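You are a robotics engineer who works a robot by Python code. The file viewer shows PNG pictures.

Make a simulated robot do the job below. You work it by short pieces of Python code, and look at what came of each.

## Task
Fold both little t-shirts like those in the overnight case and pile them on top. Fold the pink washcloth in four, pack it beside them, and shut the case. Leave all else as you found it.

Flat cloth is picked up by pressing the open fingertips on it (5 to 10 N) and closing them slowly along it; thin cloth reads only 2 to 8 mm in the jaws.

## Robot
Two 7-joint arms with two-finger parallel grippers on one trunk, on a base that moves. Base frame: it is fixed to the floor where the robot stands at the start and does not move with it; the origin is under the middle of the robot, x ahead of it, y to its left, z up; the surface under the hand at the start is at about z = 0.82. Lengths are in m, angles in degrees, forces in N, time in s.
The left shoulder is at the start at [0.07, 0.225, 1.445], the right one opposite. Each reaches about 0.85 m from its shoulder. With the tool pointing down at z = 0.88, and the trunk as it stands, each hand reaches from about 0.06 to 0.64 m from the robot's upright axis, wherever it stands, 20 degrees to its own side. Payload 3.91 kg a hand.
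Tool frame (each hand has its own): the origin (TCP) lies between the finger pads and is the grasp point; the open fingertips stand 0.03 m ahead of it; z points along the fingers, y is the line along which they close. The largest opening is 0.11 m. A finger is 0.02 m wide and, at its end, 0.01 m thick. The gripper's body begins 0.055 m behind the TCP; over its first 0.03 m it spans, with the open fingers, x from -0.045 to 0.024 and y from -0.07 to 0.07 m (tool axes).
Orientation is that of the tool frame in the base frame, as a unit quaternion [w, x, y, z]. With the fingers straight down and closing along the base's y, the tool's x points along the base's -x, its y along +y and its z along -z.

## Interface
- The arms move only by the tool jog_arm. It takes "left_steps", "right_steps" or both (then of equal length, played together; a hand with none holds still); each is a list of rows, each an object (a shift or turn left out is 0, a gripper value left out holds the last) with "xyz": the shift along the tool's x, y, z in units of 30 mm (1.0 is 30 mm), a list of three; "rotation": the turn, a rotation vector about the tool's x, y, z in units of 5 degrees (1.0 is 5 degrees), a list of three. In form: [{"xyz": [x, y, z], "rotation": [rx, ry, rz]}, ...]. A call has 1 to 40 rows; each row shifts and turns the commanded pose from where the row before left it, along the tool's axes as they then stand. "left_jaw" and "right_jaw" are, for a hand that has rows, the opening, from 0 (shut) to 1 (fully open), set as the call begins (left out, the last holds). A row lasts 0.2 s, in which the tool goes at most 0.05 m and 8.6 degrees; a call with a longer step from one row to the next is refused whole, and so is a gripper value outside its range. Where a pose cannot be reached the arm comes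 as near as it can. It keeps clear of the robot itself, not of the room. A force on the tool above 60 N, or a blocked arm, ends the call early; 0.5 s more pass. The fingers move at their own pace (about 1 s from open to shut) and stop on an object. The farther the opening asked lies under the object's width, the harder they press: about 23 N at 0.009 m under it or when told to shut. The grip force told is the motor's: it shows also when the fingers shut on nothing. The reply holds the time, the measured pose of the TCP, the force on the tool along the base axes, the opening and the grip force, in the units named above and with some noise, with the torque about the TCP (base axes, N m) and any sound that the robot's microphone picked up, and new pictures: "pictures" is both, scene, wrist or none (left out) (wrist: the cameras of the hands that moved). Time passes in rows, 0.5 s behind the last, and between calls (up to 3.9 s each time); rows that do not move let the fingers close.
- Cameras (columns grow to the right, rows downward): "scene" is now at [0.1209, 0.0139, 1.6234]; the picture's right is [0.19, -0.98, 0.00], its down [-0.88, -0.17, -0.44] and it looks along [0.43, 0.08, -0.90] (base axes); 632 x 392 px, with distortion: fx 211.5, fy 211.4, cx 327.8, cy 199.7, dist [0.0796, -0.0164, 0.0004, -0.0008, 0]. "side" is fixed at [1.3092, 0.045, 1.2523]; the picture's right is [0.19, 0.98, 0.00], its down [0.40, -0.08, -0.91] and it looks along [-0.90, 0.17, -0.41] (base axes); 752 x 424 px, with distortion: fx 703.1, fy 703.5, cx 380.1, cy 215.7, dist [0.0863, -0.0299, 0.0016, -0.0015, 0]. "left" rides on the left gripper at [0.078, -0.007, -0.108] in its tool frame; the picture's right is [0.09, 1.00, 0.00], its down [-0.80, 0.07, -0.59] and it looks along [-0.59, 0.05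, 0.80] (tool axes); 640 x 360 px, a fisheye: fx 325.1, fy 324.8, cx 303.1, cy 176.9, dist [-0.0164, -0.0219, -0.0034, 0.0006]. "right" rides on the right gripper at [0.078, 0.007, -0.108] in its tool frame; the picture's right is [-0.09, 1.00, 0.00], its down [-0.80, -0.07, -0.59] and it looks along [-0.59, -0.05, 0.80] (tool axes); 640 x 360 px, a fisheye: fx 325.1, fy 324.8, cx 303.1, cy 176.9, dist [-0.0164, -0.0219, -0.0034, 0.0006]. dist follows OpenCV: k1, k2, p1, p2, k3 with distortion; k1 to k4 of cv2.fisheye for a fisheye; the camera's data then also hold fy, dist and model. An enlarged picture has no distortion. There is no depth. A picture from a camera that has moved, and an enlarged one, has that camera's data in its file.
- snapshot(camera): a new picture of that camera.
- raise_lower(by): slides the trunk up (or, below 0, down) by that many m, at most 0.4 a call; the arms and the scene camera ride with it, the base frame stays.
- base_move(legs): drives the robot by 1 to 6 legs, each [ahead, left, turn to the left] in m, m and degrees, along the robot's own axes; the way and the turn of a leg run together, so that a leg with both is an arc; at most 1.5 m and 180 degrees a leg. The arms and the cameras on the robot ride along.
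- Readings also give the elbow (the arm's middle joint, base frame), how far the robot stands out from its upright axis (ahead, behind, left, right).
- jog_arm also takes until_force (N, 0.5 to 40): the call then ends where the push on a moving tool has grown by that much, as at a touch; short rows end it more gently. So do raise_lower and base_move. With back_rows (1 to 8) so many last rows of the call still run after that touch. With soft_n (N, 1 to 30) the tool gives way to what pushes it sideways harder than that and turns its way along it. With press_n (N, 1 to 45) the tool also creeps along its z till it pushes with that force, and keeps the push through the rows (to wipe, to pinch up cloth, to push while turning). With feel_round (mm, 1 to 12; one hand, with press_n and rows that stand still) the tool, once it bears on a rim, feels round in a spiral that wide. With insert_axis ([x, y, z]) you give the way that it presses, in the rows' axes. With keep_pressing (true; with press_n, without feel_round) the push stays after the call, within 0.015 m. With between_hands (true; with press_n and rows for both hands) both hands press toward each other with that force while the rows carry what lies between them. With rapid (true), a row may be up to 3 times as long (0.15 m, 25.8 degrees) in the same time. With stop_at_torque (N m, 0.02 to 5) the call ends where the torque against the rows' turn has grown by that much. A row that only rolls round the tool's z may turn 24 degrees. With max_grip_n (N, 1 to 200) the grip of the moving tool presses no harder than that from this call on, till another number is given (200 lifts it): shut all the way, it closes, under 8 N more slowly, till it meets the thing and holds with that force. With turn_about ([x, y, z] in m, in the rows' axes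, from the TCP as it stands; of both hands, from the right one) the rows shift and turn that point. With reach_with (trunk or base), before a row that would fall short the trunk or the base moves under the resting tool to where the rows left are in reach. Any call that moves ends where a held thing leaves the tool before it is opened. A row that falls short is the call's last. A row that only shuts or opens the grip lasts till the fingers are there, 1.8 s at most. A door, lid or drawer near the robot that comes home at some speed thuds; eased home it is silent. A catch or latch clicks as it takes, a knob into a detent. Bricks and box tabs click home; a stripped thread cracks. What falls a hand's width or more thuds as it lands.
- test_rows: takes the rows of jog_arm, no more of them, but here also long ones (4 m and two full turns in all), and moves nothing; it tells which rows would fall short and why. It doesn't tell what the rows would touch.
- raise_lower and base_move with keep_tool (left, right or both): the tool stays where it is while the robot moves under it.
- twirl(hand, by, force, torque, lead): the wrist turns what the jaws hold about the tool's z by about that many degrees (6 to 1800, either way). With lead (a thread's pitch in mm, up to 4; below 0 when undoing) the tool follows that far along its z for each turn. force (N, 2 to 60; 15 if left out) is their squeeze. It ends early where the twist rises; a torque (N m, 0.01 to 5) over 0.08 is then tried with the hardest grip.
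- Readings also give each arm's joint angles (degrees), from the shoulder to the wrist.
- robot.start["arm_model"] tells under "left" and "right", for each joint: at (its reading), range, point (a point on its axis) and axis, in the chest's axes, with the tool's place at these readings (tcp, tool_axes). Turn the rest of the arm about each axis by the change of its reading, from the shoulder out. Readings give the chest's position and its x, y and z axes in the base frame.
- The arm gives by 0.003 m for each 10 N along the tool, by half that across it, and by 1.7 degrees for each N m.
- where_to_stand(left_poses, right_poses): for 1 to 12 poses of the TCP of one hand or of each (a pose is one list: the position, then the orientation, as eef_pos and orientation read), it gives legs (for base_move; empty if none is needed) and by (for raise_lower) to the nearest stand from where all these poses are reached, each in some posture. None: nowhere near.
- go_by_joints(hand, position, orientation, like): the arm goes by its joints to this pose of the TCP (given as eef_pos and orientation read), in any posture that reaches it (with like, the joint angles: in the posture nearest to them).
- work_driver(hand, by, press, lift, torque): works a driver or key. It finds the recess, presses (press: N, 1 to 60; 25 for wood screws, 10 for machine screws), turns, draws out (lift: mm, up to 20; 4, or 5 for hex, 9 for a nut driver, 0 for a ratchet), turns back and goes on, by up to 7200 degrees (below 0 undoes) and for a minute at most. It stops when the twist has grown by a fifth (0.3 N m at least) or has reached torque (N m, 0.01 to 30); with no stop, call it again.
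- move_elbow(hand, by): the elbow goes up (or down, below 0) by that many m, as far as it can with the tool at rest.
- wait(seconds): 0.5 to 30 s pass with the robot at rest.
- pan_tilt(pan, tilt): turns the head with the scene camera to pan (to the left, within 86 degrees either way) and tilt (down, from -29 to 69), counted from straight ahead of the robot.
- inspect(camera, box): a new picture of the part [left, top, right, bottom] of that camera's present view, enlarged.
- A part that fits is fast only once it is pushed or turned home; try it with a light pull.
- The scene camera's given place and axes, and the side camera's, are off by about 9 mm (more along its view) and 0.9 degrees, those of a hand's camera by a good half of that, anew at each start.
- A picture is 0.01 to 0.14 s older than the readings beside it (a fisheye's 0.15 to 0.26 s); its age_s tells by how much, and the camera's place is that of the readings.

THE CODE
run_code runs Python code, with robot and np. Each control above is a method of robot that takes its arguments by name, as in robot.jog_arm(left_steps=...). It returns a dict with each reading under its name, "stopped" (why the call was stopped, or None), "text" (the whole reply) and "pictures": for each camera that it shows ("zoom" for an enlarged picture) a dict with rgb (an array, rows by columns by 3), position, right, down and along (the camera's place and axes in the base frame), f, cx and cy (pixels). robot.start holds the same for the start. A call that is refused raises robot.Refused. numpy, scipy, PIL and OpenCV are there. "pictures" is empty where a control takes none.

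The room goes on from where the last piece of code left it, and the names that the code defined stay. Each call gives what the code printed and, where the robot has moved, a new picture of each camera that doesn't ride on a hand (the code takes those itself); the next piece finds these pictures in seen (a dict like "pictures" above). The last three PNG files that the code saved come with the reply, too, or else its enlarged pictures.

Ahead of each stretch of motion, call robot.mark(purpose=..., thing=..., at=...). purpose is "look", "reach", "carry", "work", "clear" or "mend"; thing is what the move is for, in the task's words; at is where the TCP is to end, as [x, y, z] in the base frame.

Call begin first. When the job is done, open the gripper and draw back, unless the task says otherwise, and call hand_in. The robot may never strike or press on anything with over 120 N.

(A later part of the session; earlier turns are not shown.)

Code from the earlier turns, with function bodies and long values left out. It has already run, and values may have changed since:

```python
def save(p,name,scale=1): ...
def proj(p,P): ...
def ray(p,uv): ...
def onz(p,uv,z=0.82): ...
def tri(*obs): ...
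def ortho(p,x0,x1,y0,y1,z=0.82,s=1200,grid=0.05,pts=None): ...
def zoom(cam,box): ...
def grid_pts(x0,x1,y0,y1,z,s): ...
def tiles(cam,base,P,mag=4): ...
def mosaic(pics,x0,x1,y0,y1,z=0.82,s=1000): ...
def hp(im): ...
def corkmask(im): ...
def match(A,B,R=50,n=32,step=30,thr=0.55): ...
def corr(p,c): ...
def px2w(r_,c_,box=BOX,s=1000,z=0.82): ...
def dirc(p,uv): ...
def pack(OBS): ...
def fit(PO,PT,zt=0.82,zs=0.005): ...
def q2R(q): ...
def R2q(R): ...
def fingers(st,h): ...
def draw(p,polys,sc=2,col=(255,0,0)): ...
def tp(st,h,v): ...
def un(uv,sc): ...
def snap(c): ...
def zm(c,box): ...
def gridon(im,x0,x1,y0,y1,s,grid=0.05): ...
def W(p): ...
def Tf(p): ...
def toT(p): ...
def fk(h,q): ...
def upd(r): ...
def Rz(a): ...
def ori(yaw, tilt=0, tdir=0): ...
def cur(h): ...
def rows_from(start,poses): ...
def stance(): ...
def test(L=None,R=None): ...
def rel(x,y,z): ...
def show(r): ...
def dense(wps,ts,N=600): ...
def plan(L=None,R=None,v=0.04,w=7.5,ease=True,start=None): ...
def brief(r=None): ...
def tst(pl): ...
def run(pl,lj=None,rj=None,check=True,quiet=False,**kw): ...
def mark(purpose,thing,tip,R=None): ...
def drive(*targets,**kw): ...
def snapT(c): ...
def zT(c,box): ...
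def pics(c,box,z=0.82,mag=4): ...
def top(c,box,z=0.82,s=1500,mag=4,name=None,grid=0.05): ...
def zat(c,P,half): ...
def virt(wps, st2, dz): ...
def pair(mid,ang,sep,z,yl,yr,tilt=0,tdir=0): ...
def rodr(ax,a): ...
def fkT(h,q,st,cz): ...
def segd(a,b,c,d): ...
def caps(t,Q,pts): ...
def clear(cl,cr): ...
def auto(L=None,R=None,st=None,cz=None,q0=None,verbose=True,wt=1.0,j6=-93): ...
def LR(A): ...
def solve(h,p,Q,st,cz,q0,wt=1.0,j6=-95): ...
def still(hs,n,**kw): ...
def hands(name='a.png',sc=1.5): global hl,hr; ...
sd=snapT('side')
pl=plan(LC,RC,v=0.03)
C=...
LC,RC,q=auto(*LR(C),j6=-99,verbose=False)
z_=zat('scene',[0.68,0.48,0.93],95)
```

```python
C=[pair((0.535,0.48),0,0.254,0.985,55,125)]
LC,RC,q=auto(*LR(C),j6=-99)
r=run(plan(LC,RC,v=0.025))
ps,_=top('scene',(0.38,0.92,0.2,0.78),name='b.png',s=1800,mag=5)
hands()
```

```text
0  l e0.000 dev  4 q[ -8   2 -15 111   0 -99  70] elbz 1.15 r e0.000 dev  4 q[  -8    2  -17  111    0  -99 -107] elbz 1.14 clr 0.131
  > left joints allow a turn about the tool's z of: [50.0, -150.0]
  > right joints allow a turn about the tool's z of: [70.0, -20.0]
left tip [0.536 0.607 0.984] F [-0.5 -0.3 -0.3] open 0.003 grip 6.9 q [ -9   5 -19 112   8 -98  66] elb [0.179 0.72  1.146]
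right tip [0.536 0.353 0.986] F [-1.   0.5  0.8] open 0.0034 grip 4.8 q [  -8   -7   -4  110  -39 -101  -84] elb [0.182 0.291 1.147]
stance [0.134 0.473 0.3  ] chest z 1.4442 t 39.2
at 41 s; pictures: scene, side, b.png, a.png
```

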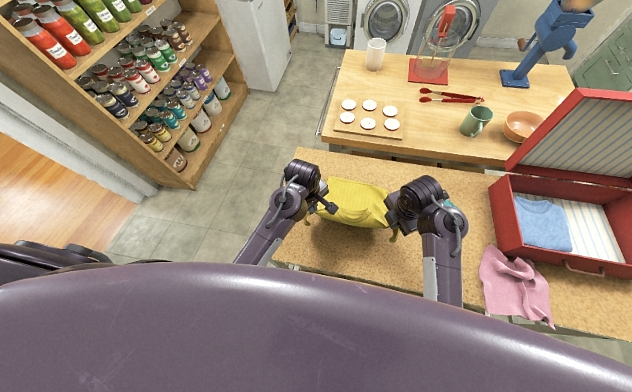

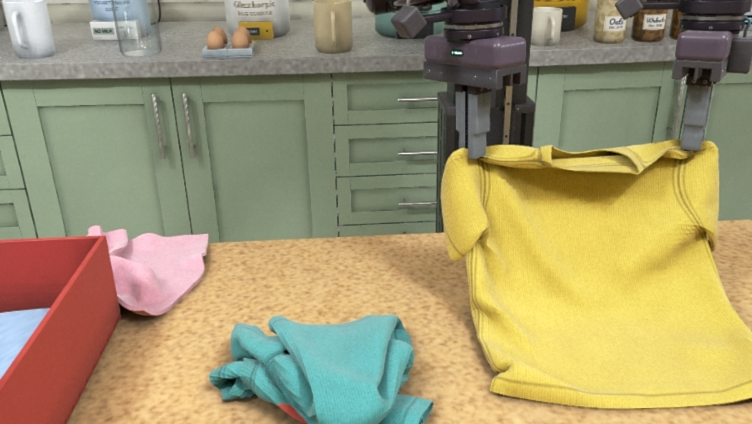

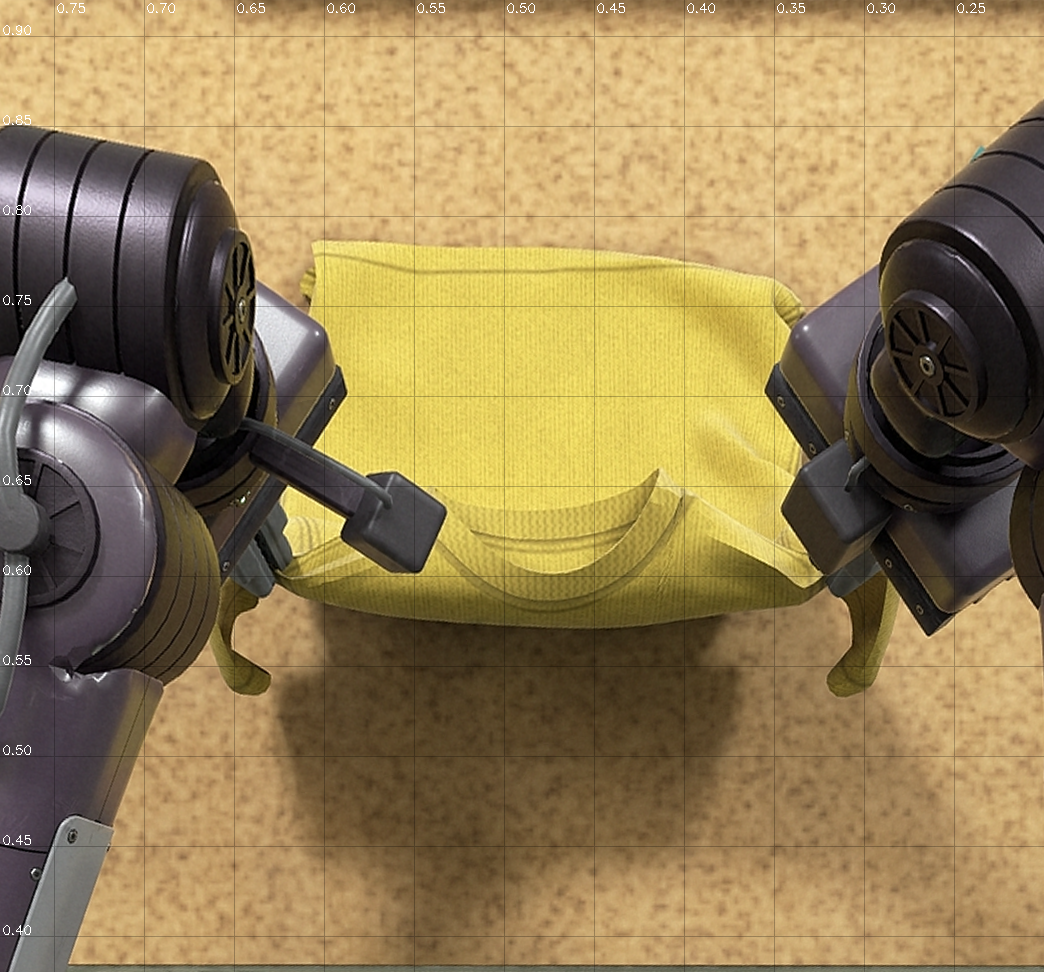

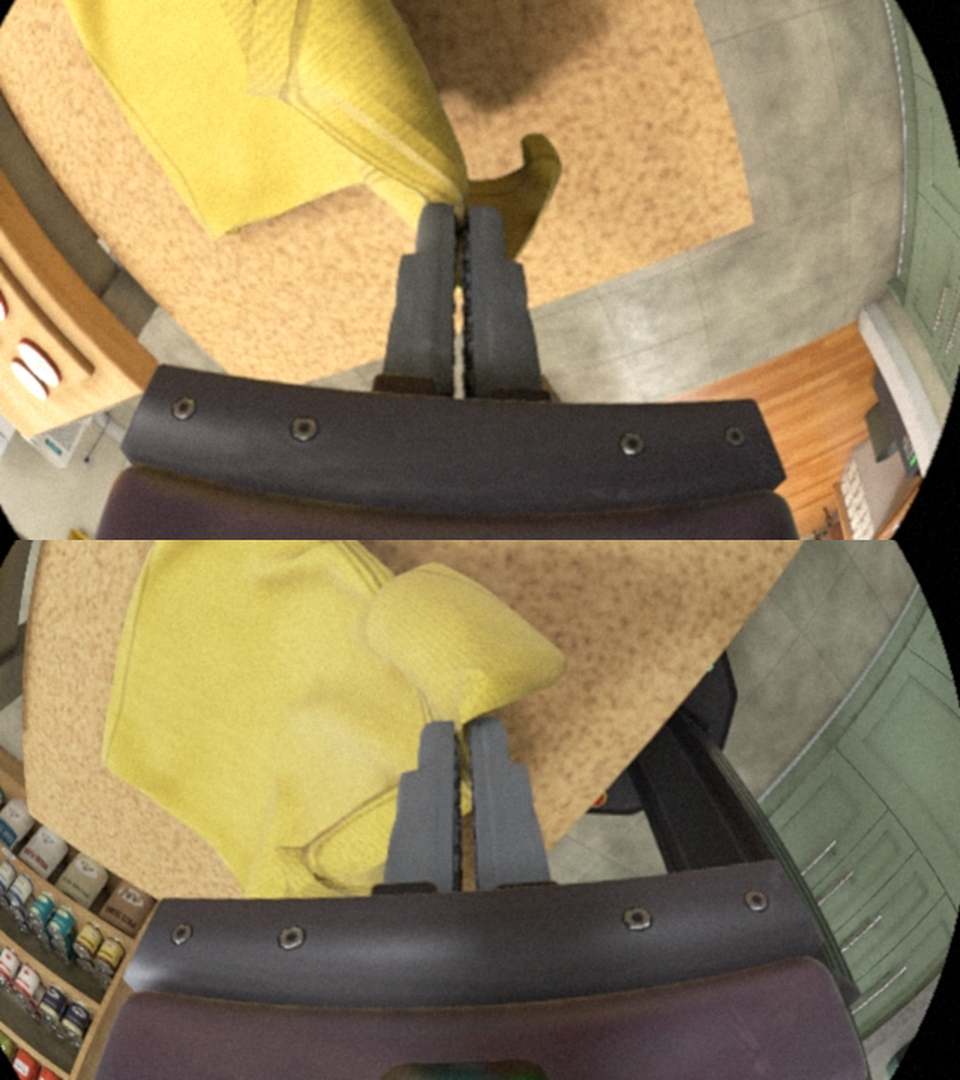

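```python
save(zT('side',[470,320,620,424]),'a.png',1.5)
save(zT('side',[610,320,752,424]),'b.png',1.5)
save(zT('left',[60,90,220,200]),'c.png',1.3)
```

```text
at 41 s; pictures: a.png, b.png, c.png
```

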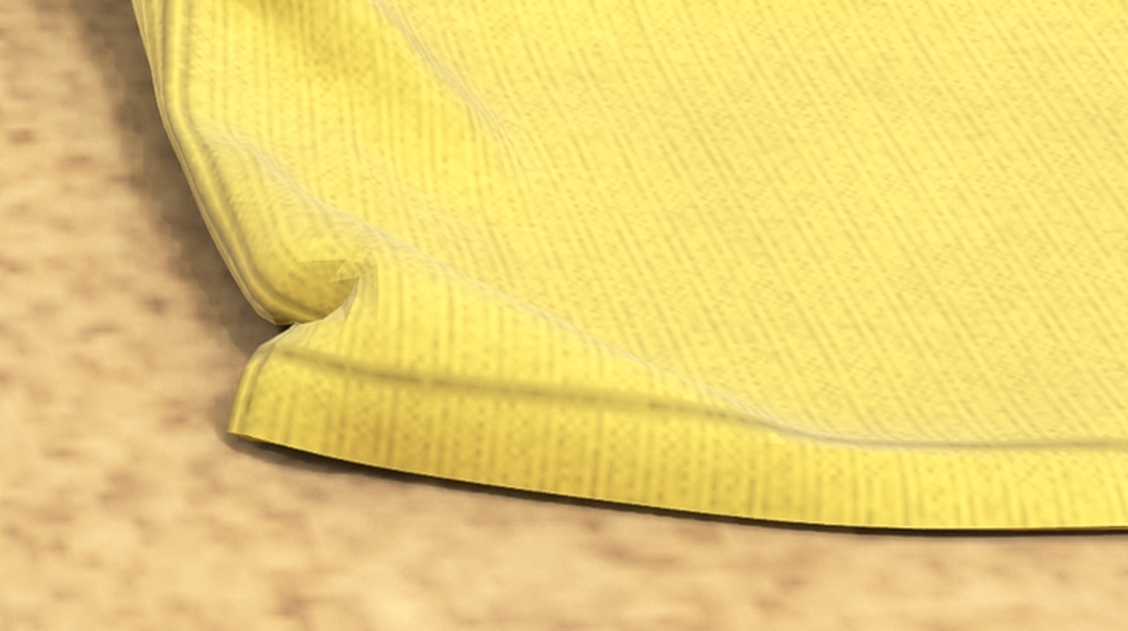

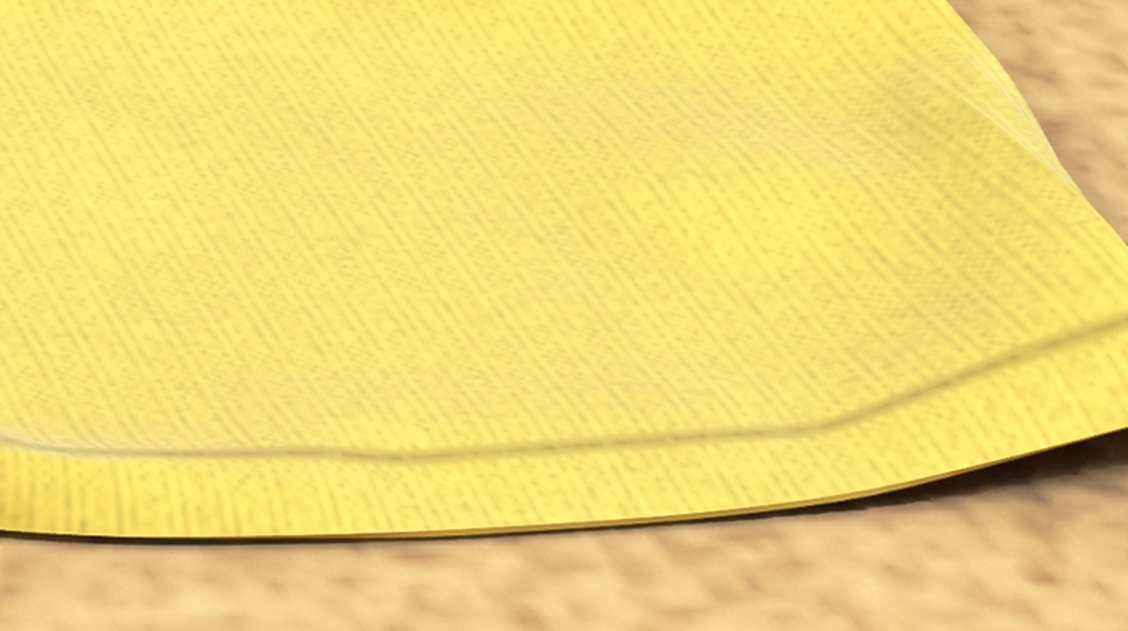

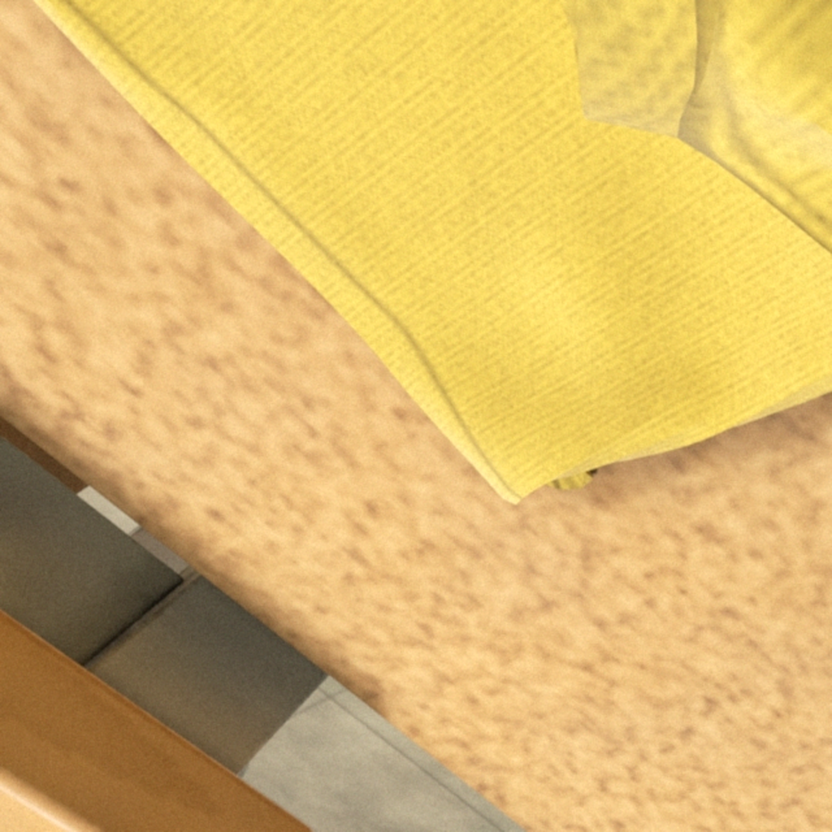

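```python
mark('mend','yellow t-shirt, hem tucked under',[0.89,0.608,1.18])
C=[pair((0.66,0.48),0,0.256,1.10,68,112),pair((0.79,0.48),0,0.258,1.18,82,98),pair((0.895,0.48),0,0.259,1.185,88,92,33,0)]
LC,RC,q=auto(*LR(C),j6=-97)
r=run(plan(LC,RC,v=0.035))
z_=zat('scene',[0.88,0.48,1.02],90); save(z_,'b.png',2)
hands()
```

```text
0  l e0.000 dev 21 q[  8  -2 -11 110   0 -97  79] elbz 1.15 r e0.000 dev 21 q[  8  -2 -12 110   0 -97 -99] elbz 1.15 clr 0.135
1  l e0.001 dev 24 q[ 34  -5  -7  87   0 -97  91] elbz 1.21 r e0.001 dev 24 q[ 34  -5  -8  87   0 -97 -88] elbz 1.21 clr 0.127
2  l e0.000 dev  0 q[ 48  -3 -11  63   0 -78  99] elbz 1.26 r e0.000 dev  0 q[ 48  -3 -12  63   0 -78 -79] elbz 1.26 clr 0.111
  > left joints allow a turn about the tool's z of: [360.0, -80.0]
  > right joints allow a turn about the tool's z of: [140.0, -240.0]
left tip [0.897 0.61  1.184] F [-2.7 -1.8  1.2] open 0.0027 grip 5.9 q [ 47  -6 -11  65  18 -79  82] elb [0.436 0.664 1.255]
right tip [0.896 0.35  1.184] F [-3.4  1.1  0.2] open 0.0034 grip 5.5 q [ 48  -1 -14  66 -13 -80 -66] elb [0.441 0.259 1.258]
stance [0.134 0.473 0.3  ] chest z 1.444 t 44.5
at 47 s; pictures: scene, side, b.png, a.png
```

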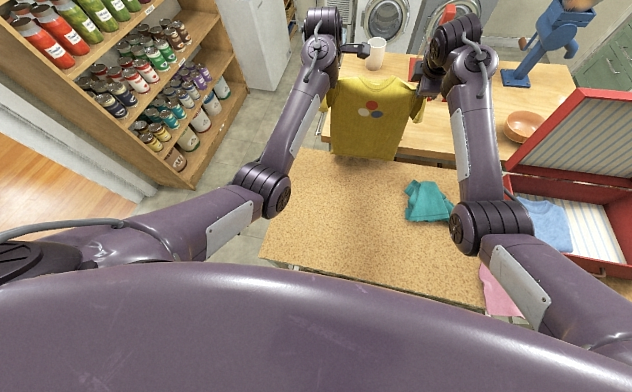

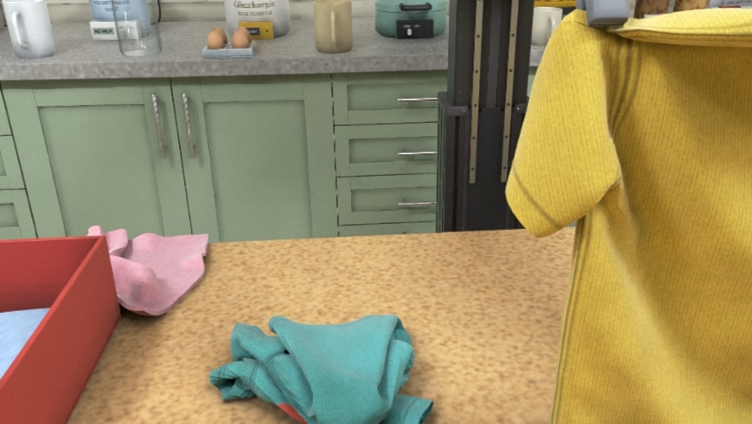

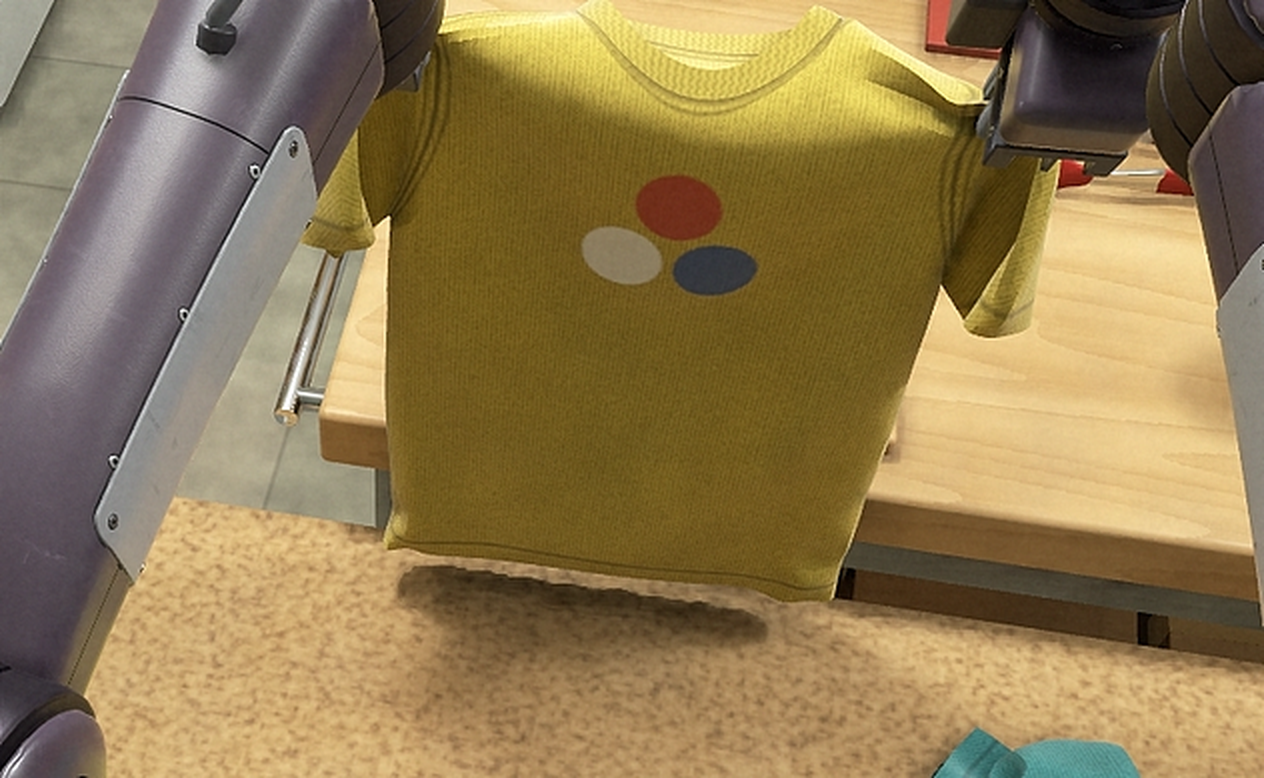

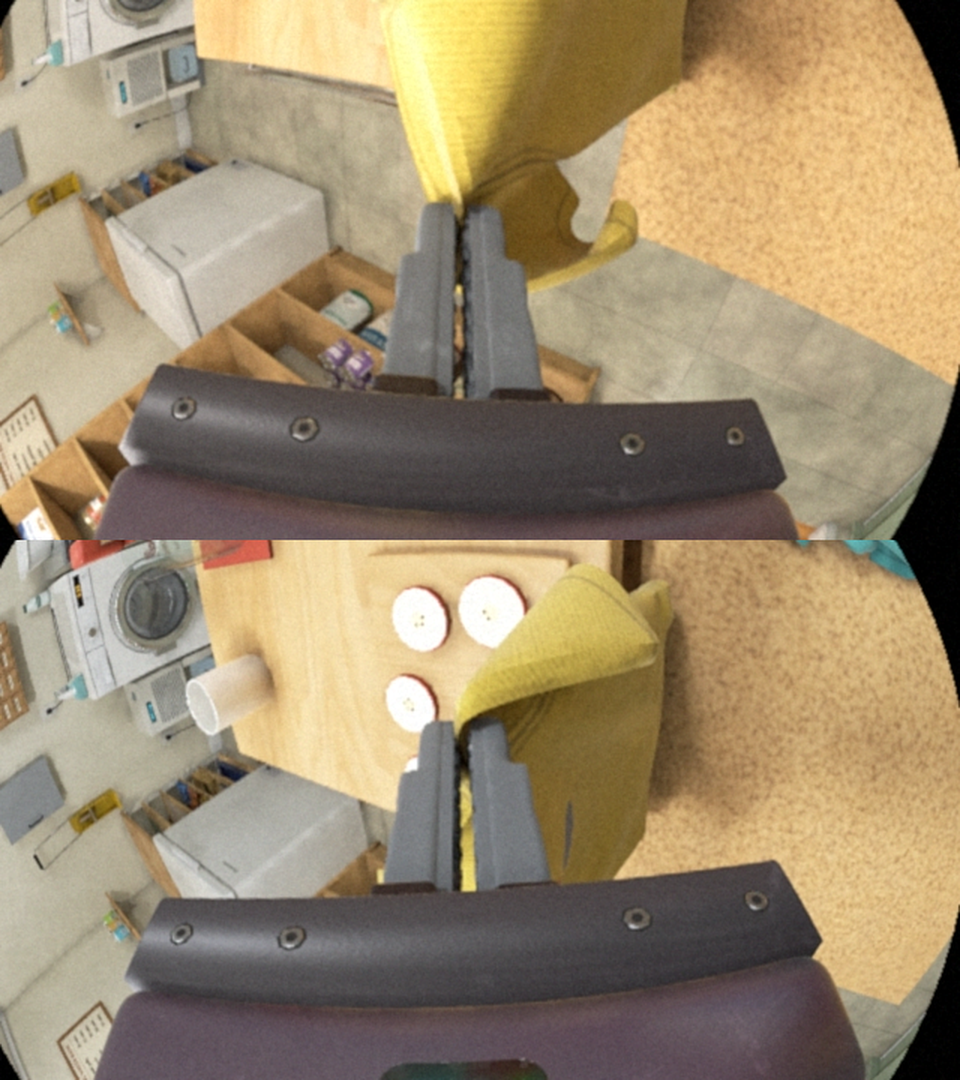

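```python
mark('work','yellow t-shirt, lay it face down',[0.45,0.61,0.833])
C=[pair((0.885,0.48),0,0.259,1.168,88,92,31,0),pair((0.84,0.48),0,0.259,1.156,86,94,26,0),pair((0.78,0.48),0,0.259,1.135,84,96,20,0),pair((0.70,0.48),0,0.258,1.085,80,100),pair((0.635,0.48),0,0.258,1.03,78,102)]
LC,RC,q=auto(*LR(C),j6=-98,verbose=False)
r=run(plan(LC,RC,v=0.025))
ps,_=top('scene',(0.5,0.92,0.2,0.78),name='b.png',s=1800,mag=5)
hands()
```

```text
> left joints allow a turn about the tool's z of: [80.0, -130.0]
  > right joints allow a turn about the tool's z of: [60.0, -40.0]
left tip [0.634 0.608 1.03 ] F [-0.7  0.9  1.5] open 0.0027 grip 6.9 q [  7   3 -20 104  23 -99  76] elb [0.261 0.711 1.149]
right tip [0.634 0.35  1.03 ] F [-1.   1.5  2.4] open 0.0034 grip 5.3 q [  5  -6  -5 103 -26 -99 -72] elb [0.254 0.285 1.149]
stance [0.134 0.473 0.3  ] chest z 1.444 t 50.3
at 51 s; pictures: scene, side, b.png, a.png
```

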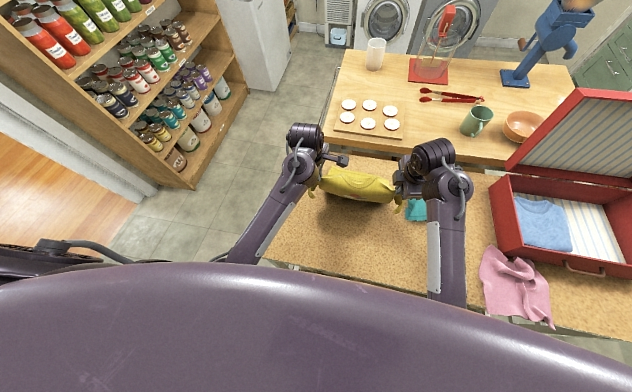

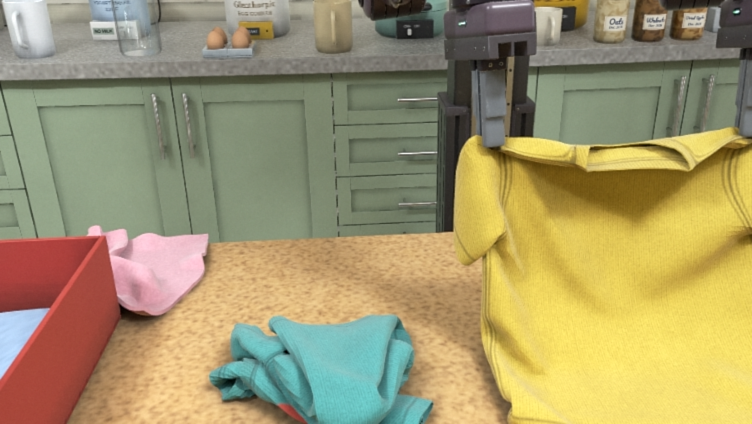

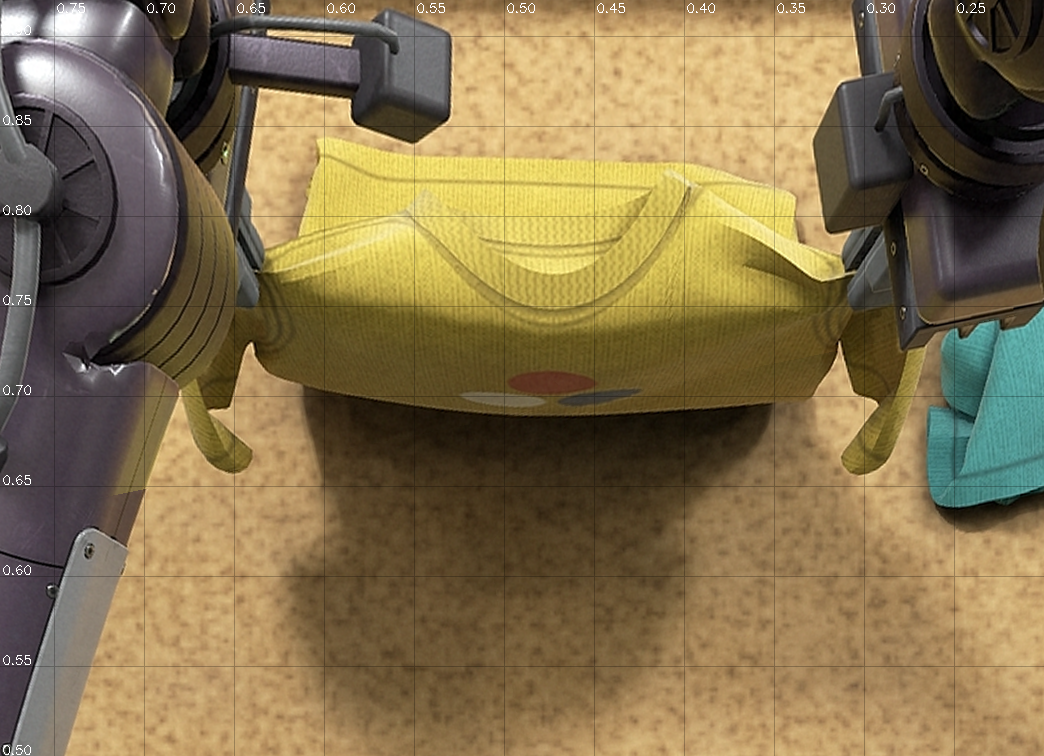

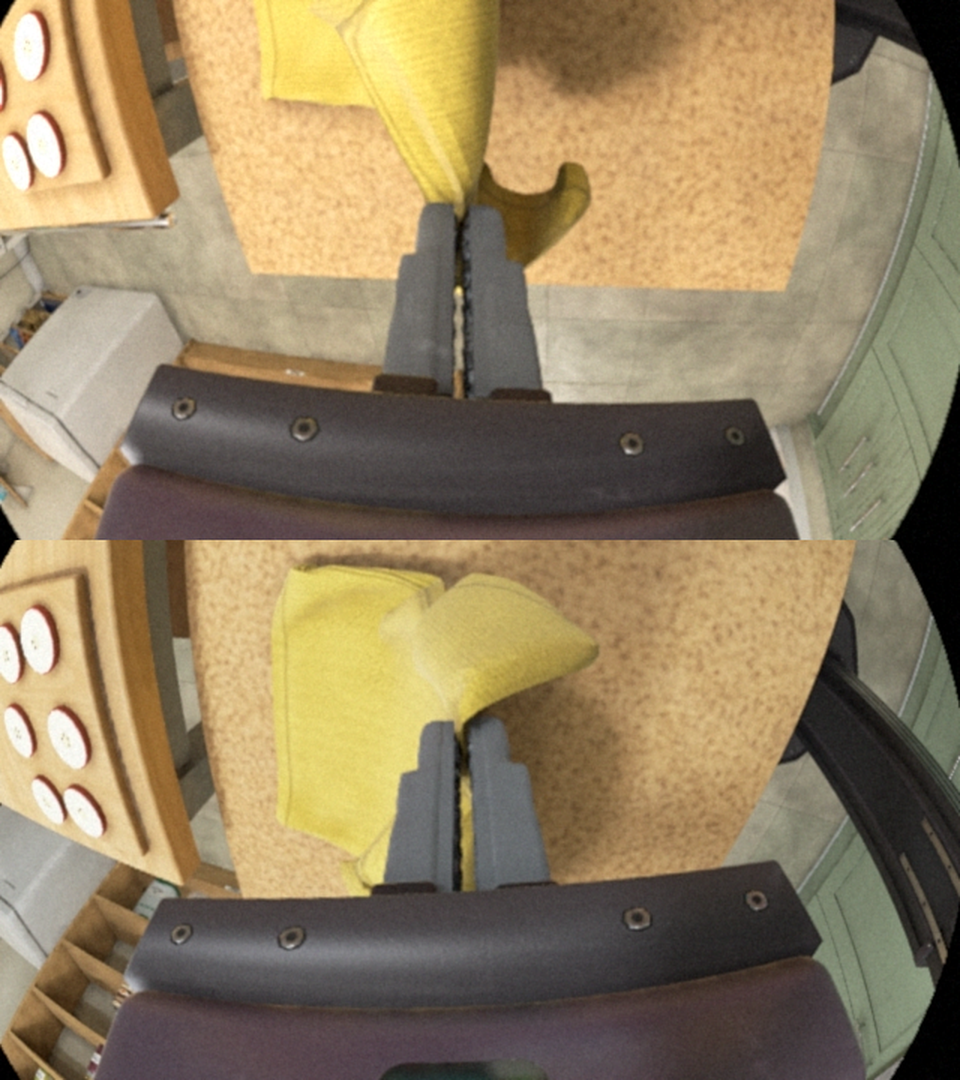

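```python
save(zT('right',[160,0,330,100]),'a.png',1.3)
save(zT('side',[440,280,620,424]),'b.png',1.3)
save(zT('left',[150,0,290,100]),'c.png',1.3)
```

```text
at 51 s; pictures: a.png, b.png, c.png
```

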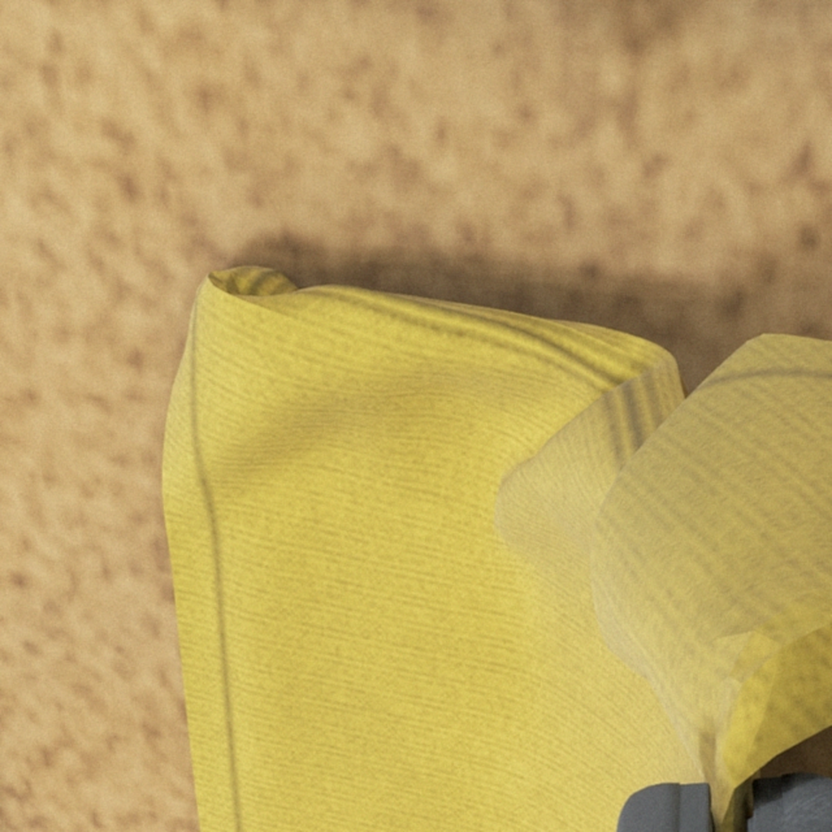

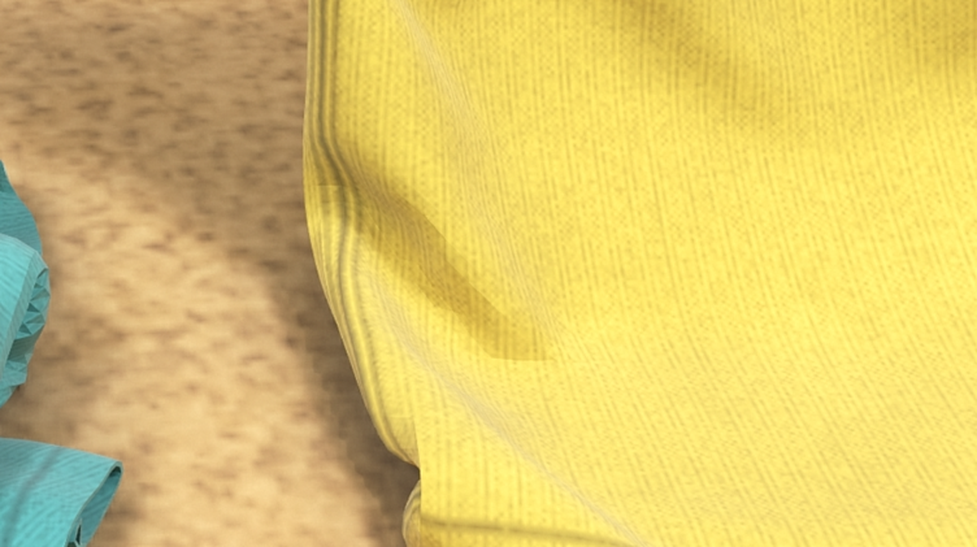

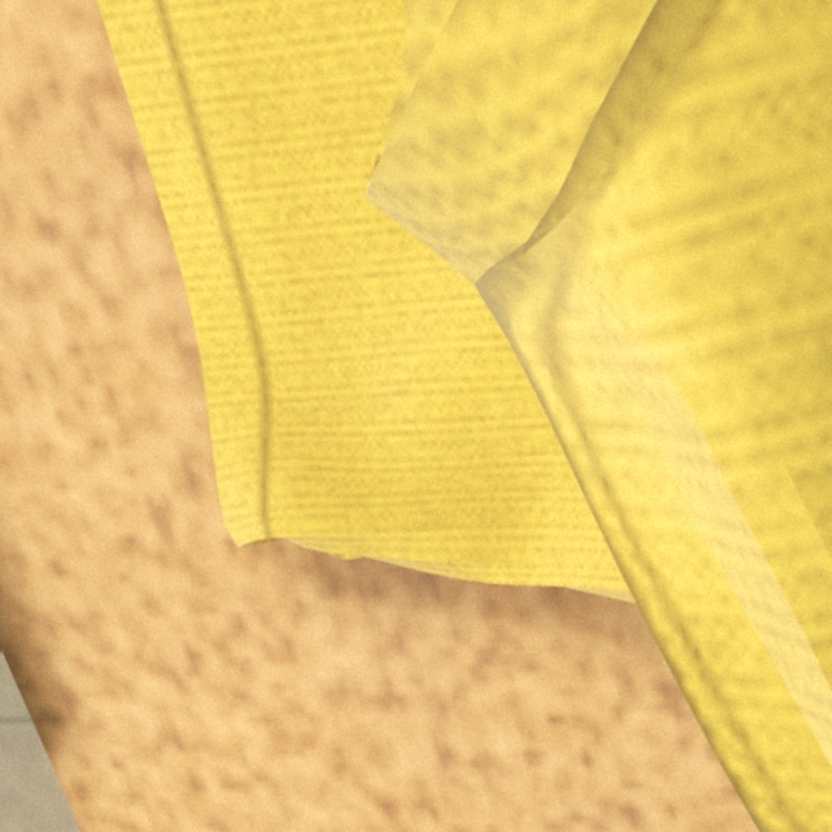

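```python
C=[pair((0.565,0.48),0,0.258,0.975,72,102),pair((0.535,0.48),0,0.256,0.942,66,100),pair((0.52,0.48),0,0.215,0.926,60,100),pair((0.505,0.48),0,0.175,0.905,58,100)]
LC,RC,q=auto(*LR(C),j6=-98)
r=run(plan(LC,RC,v=0.02))
ps,_=top('scene',(0.38,0.88,0.2,0.78),name='b.png',s=1800,mag=5)
hands()
```

```text
0  l e0.000 dev  3 q[ -3   1 -14 104   0 -98  86] elbz 1.14 r e0.000 dev  3 q[ -3   1 -16 104   0 -98 -86] elbz 1.14 clr 0.119
1  l e0.000 dev  0 q[ -6   2 -15 103   0 -96  81] elbz 1.14 r e0.000 dev  0 q[ -6   2 -17 102   0 -96 -83] elbz 1.14 clr 0.118
2  l e0.000 dev  0 q[ -8   3 -19 102   0 -93  79] elbz 1.14 r e0.000 dev  0 q[ -7   3 -21 101   0 -93 -79] elbz 1.14 clr 0.086
3  l e0.000 dev  0 q[ -9   4 -23  99   0 -90  81] elbz 1.15 r e0.000 dev  0 q[ -8   4 -25  99   0 -90 -74] elbz 1.14 clr 0.053
  > left joints allow a turn about the tool's z of: [320.0, -160.0]
  > right joints allow a turn about the tool's z of: [310.0, -160.0]
left tip [0.505 0.567 0.905] F [-0.4  1.1  1.6] open 0.0027 grip 6.5 q [ -9   4 -26 100  15 -90  70] elb [0.176 0.713 1.146]
right tip [0.505 0.392 0.905] F [0.8 0.2 2.9] open 0.0034 grip 5.5 q [ -8   3 -21  99 -22 -90 -57] elb [0.181 0.24  1.145]
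stance [0.134 0.473 0.3  ] chest z 1.4446 t 53.8
at 55 s; pictures: scene, side, b.png, a.png
```

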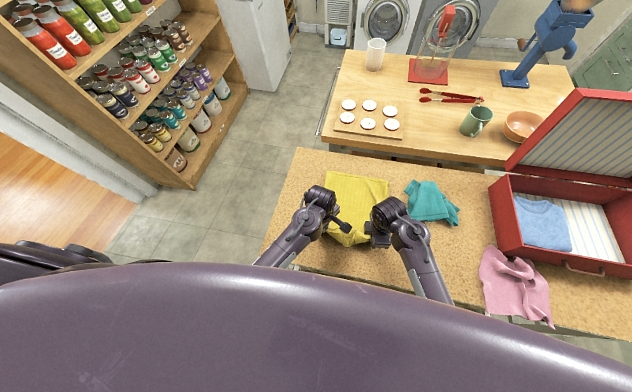

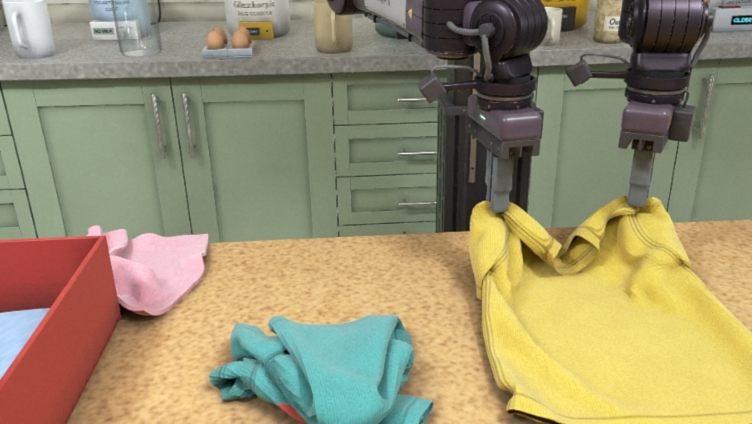

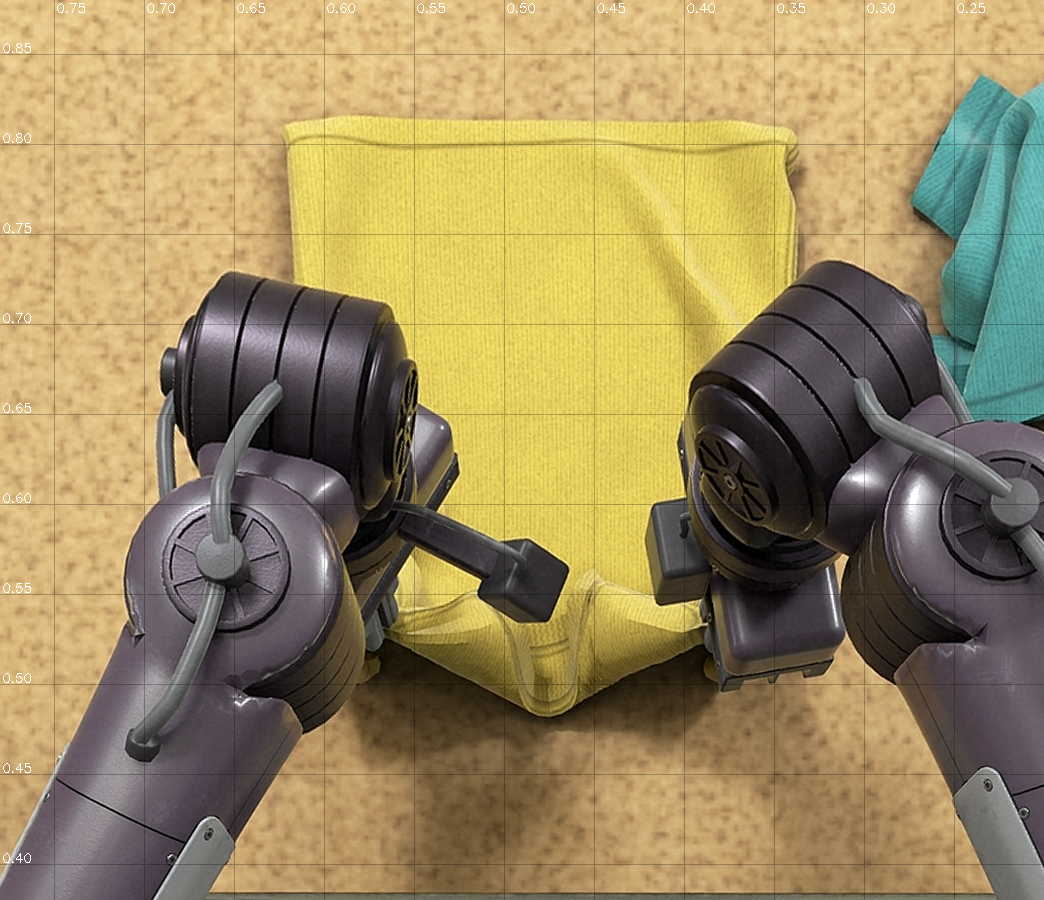

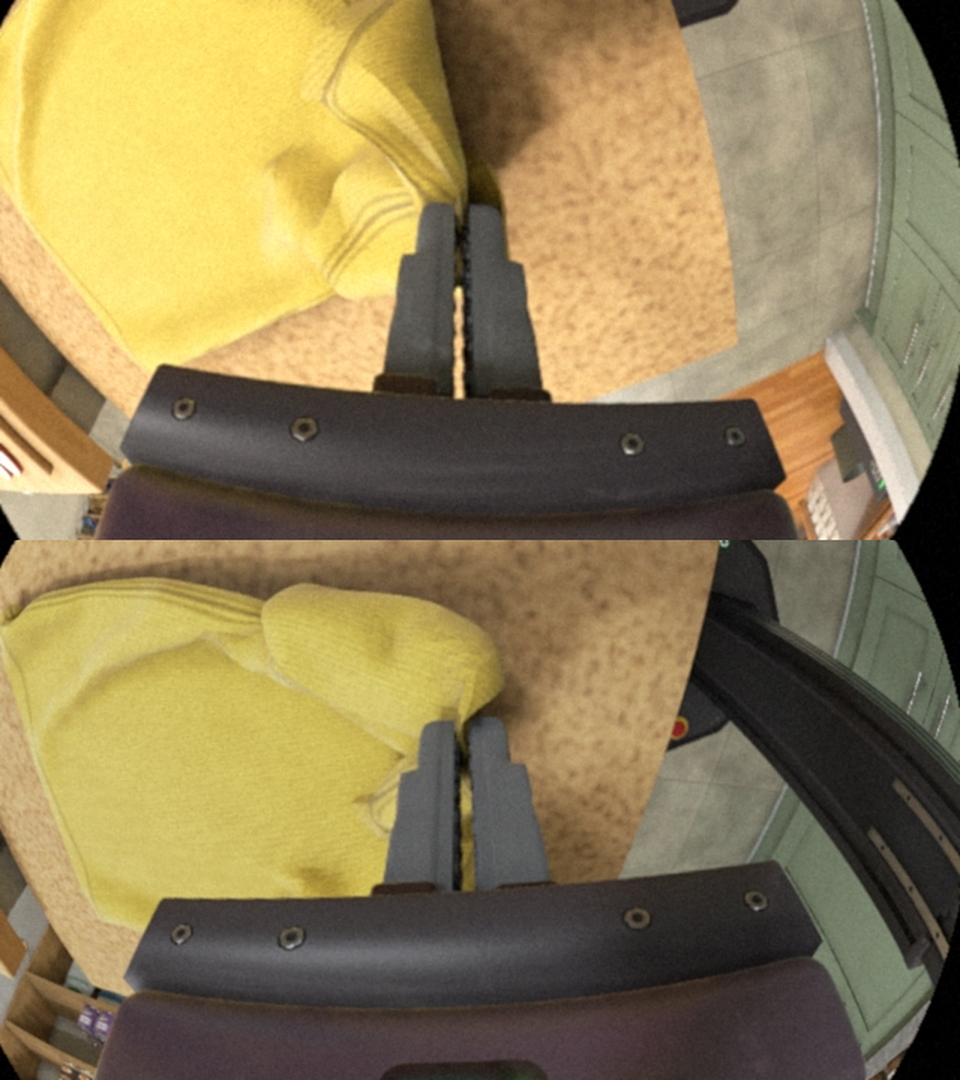

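```python
C=[pair((0.53,0.48),0,0.235,0.945,75,95,25,0),pair((0.545,0.48),0,0.26,0.965,90,90,70,0),pair((0.50,0.48),0,0.26,0.91,90,90,65,0),pair((0.47,0.48),0,0.26,0.875,90,90,55,0),pair((0.445,0.48),0,0.26,0.835,90,90,35,0)]
LC,RC,q=auto(*LR(C),j6=-98)
print(tst(plan(*LR(C))))
print(tst(plan(*LR(C[:2]))))
save(zT('side',[440,180,720,330]),'b.png',1.5)
```

```text
0  l e0.000 dev  1 q[-12  28 -35 114   2 -69 116] elbz 1.18 r e0.000 dev  1 q[ -7  31 -41 114   0 -71 -45] elbz 1.18 clr 0.095
1  l e0.000 dev  1 q[-38   4 -20 105  19   3  89] elbz 1.20 r e0.000 dev  1 q[-36   6 -24 104  25   3 -90] elbz 1.19 clr 0.114
2  l e0.000 dev  0 q[-43  -5 -12  99  10   9  83] elbz 1.21 r e0.000 dev  0 q[-42  -5 -14  98  13   9 -97] elbz 1.21 clr 0.112
3  l e0.000 dev  0 q[-44  -6 -11  99  10   0  82] elbz 1.22 r e0.000 dev  0 q[-44  -6 -14  98  13   1 -98] elbz 1.22 clr 0.113
4  l e0.000 dev  0 q[-41  -6 -12 100  14 -24  81] elbz 1.21 r e0.000 dev  0 q[-41  -6 -15 100  17 -23 -99] elbz 1.21 clr 0.113
every row is in reach
every row is in reach
at 55 s; pictures: scene, side, b.png
```

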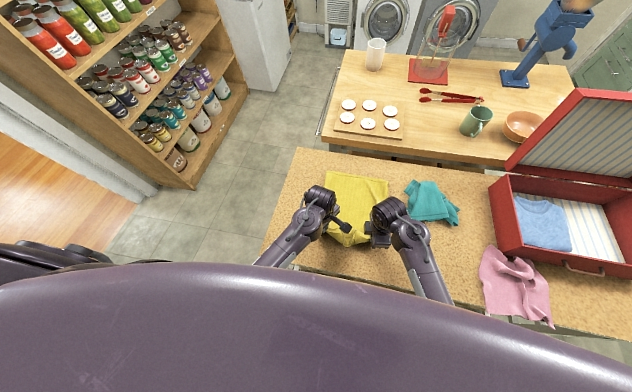

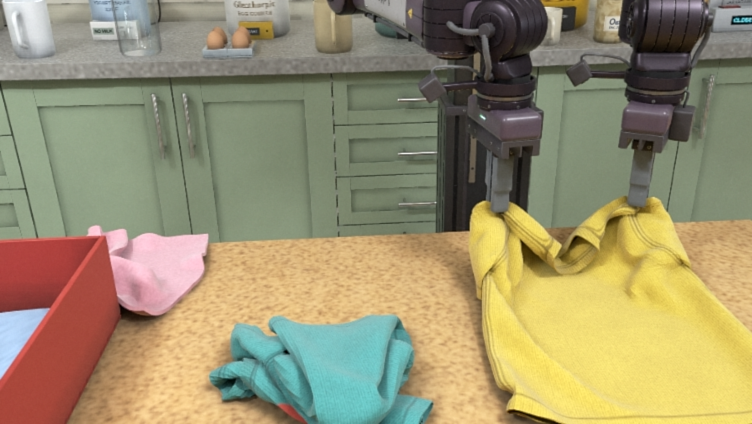

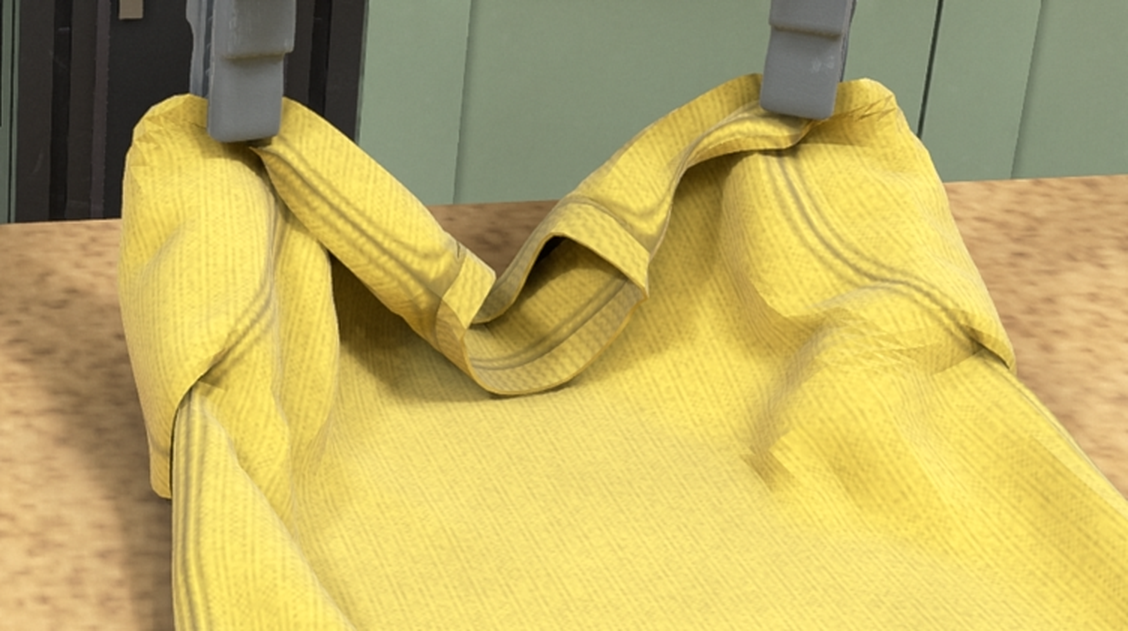

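```python
mark('mend','yellow t-shirt, sleeves curl under',[0.55,0.61,0.965],ori(90,75,0))
C=[pair((0.53,0.48),0,0.225,0.95,75,95,25,0),pair((0.55,0.48),0,0.26,0.968,90,90,78,0)]
r=run(plan(*LR(C),v=0.03))
ps,_=top('scene',(0.38,0.88,0.2,0.78),name='b.png',s=1800,mag=5)
save(zT('side',[420,130,752,330]),'c.png',1.5)
hands()
```

```text
> left joints allow a turn about the tool's z of: [300.0, -90.0]
  > right joints allow a turn about the tool's z of: [270.0, -110.0]
left tip [0.55  0.61  0.968] F [-2.7 -4.  -0.1] open 0.0027 grip 6.2 q [-25  21 -43  97  47   8 106] elb [0.098 0.794 1.18 ]
right tip [0.55  0.35  0.969] F [-2.7  7.1  2.4] open 0.0034 grip 4.8 q [  5  32 -88  90  78 -14 -56] elb [0.231 0.108 1.181]
stance [0.134 0.473 0.3  ] chest z 1.4442 t 58.1
at 59 s; pictures: scene, side, b.png, c.png, a.png
```

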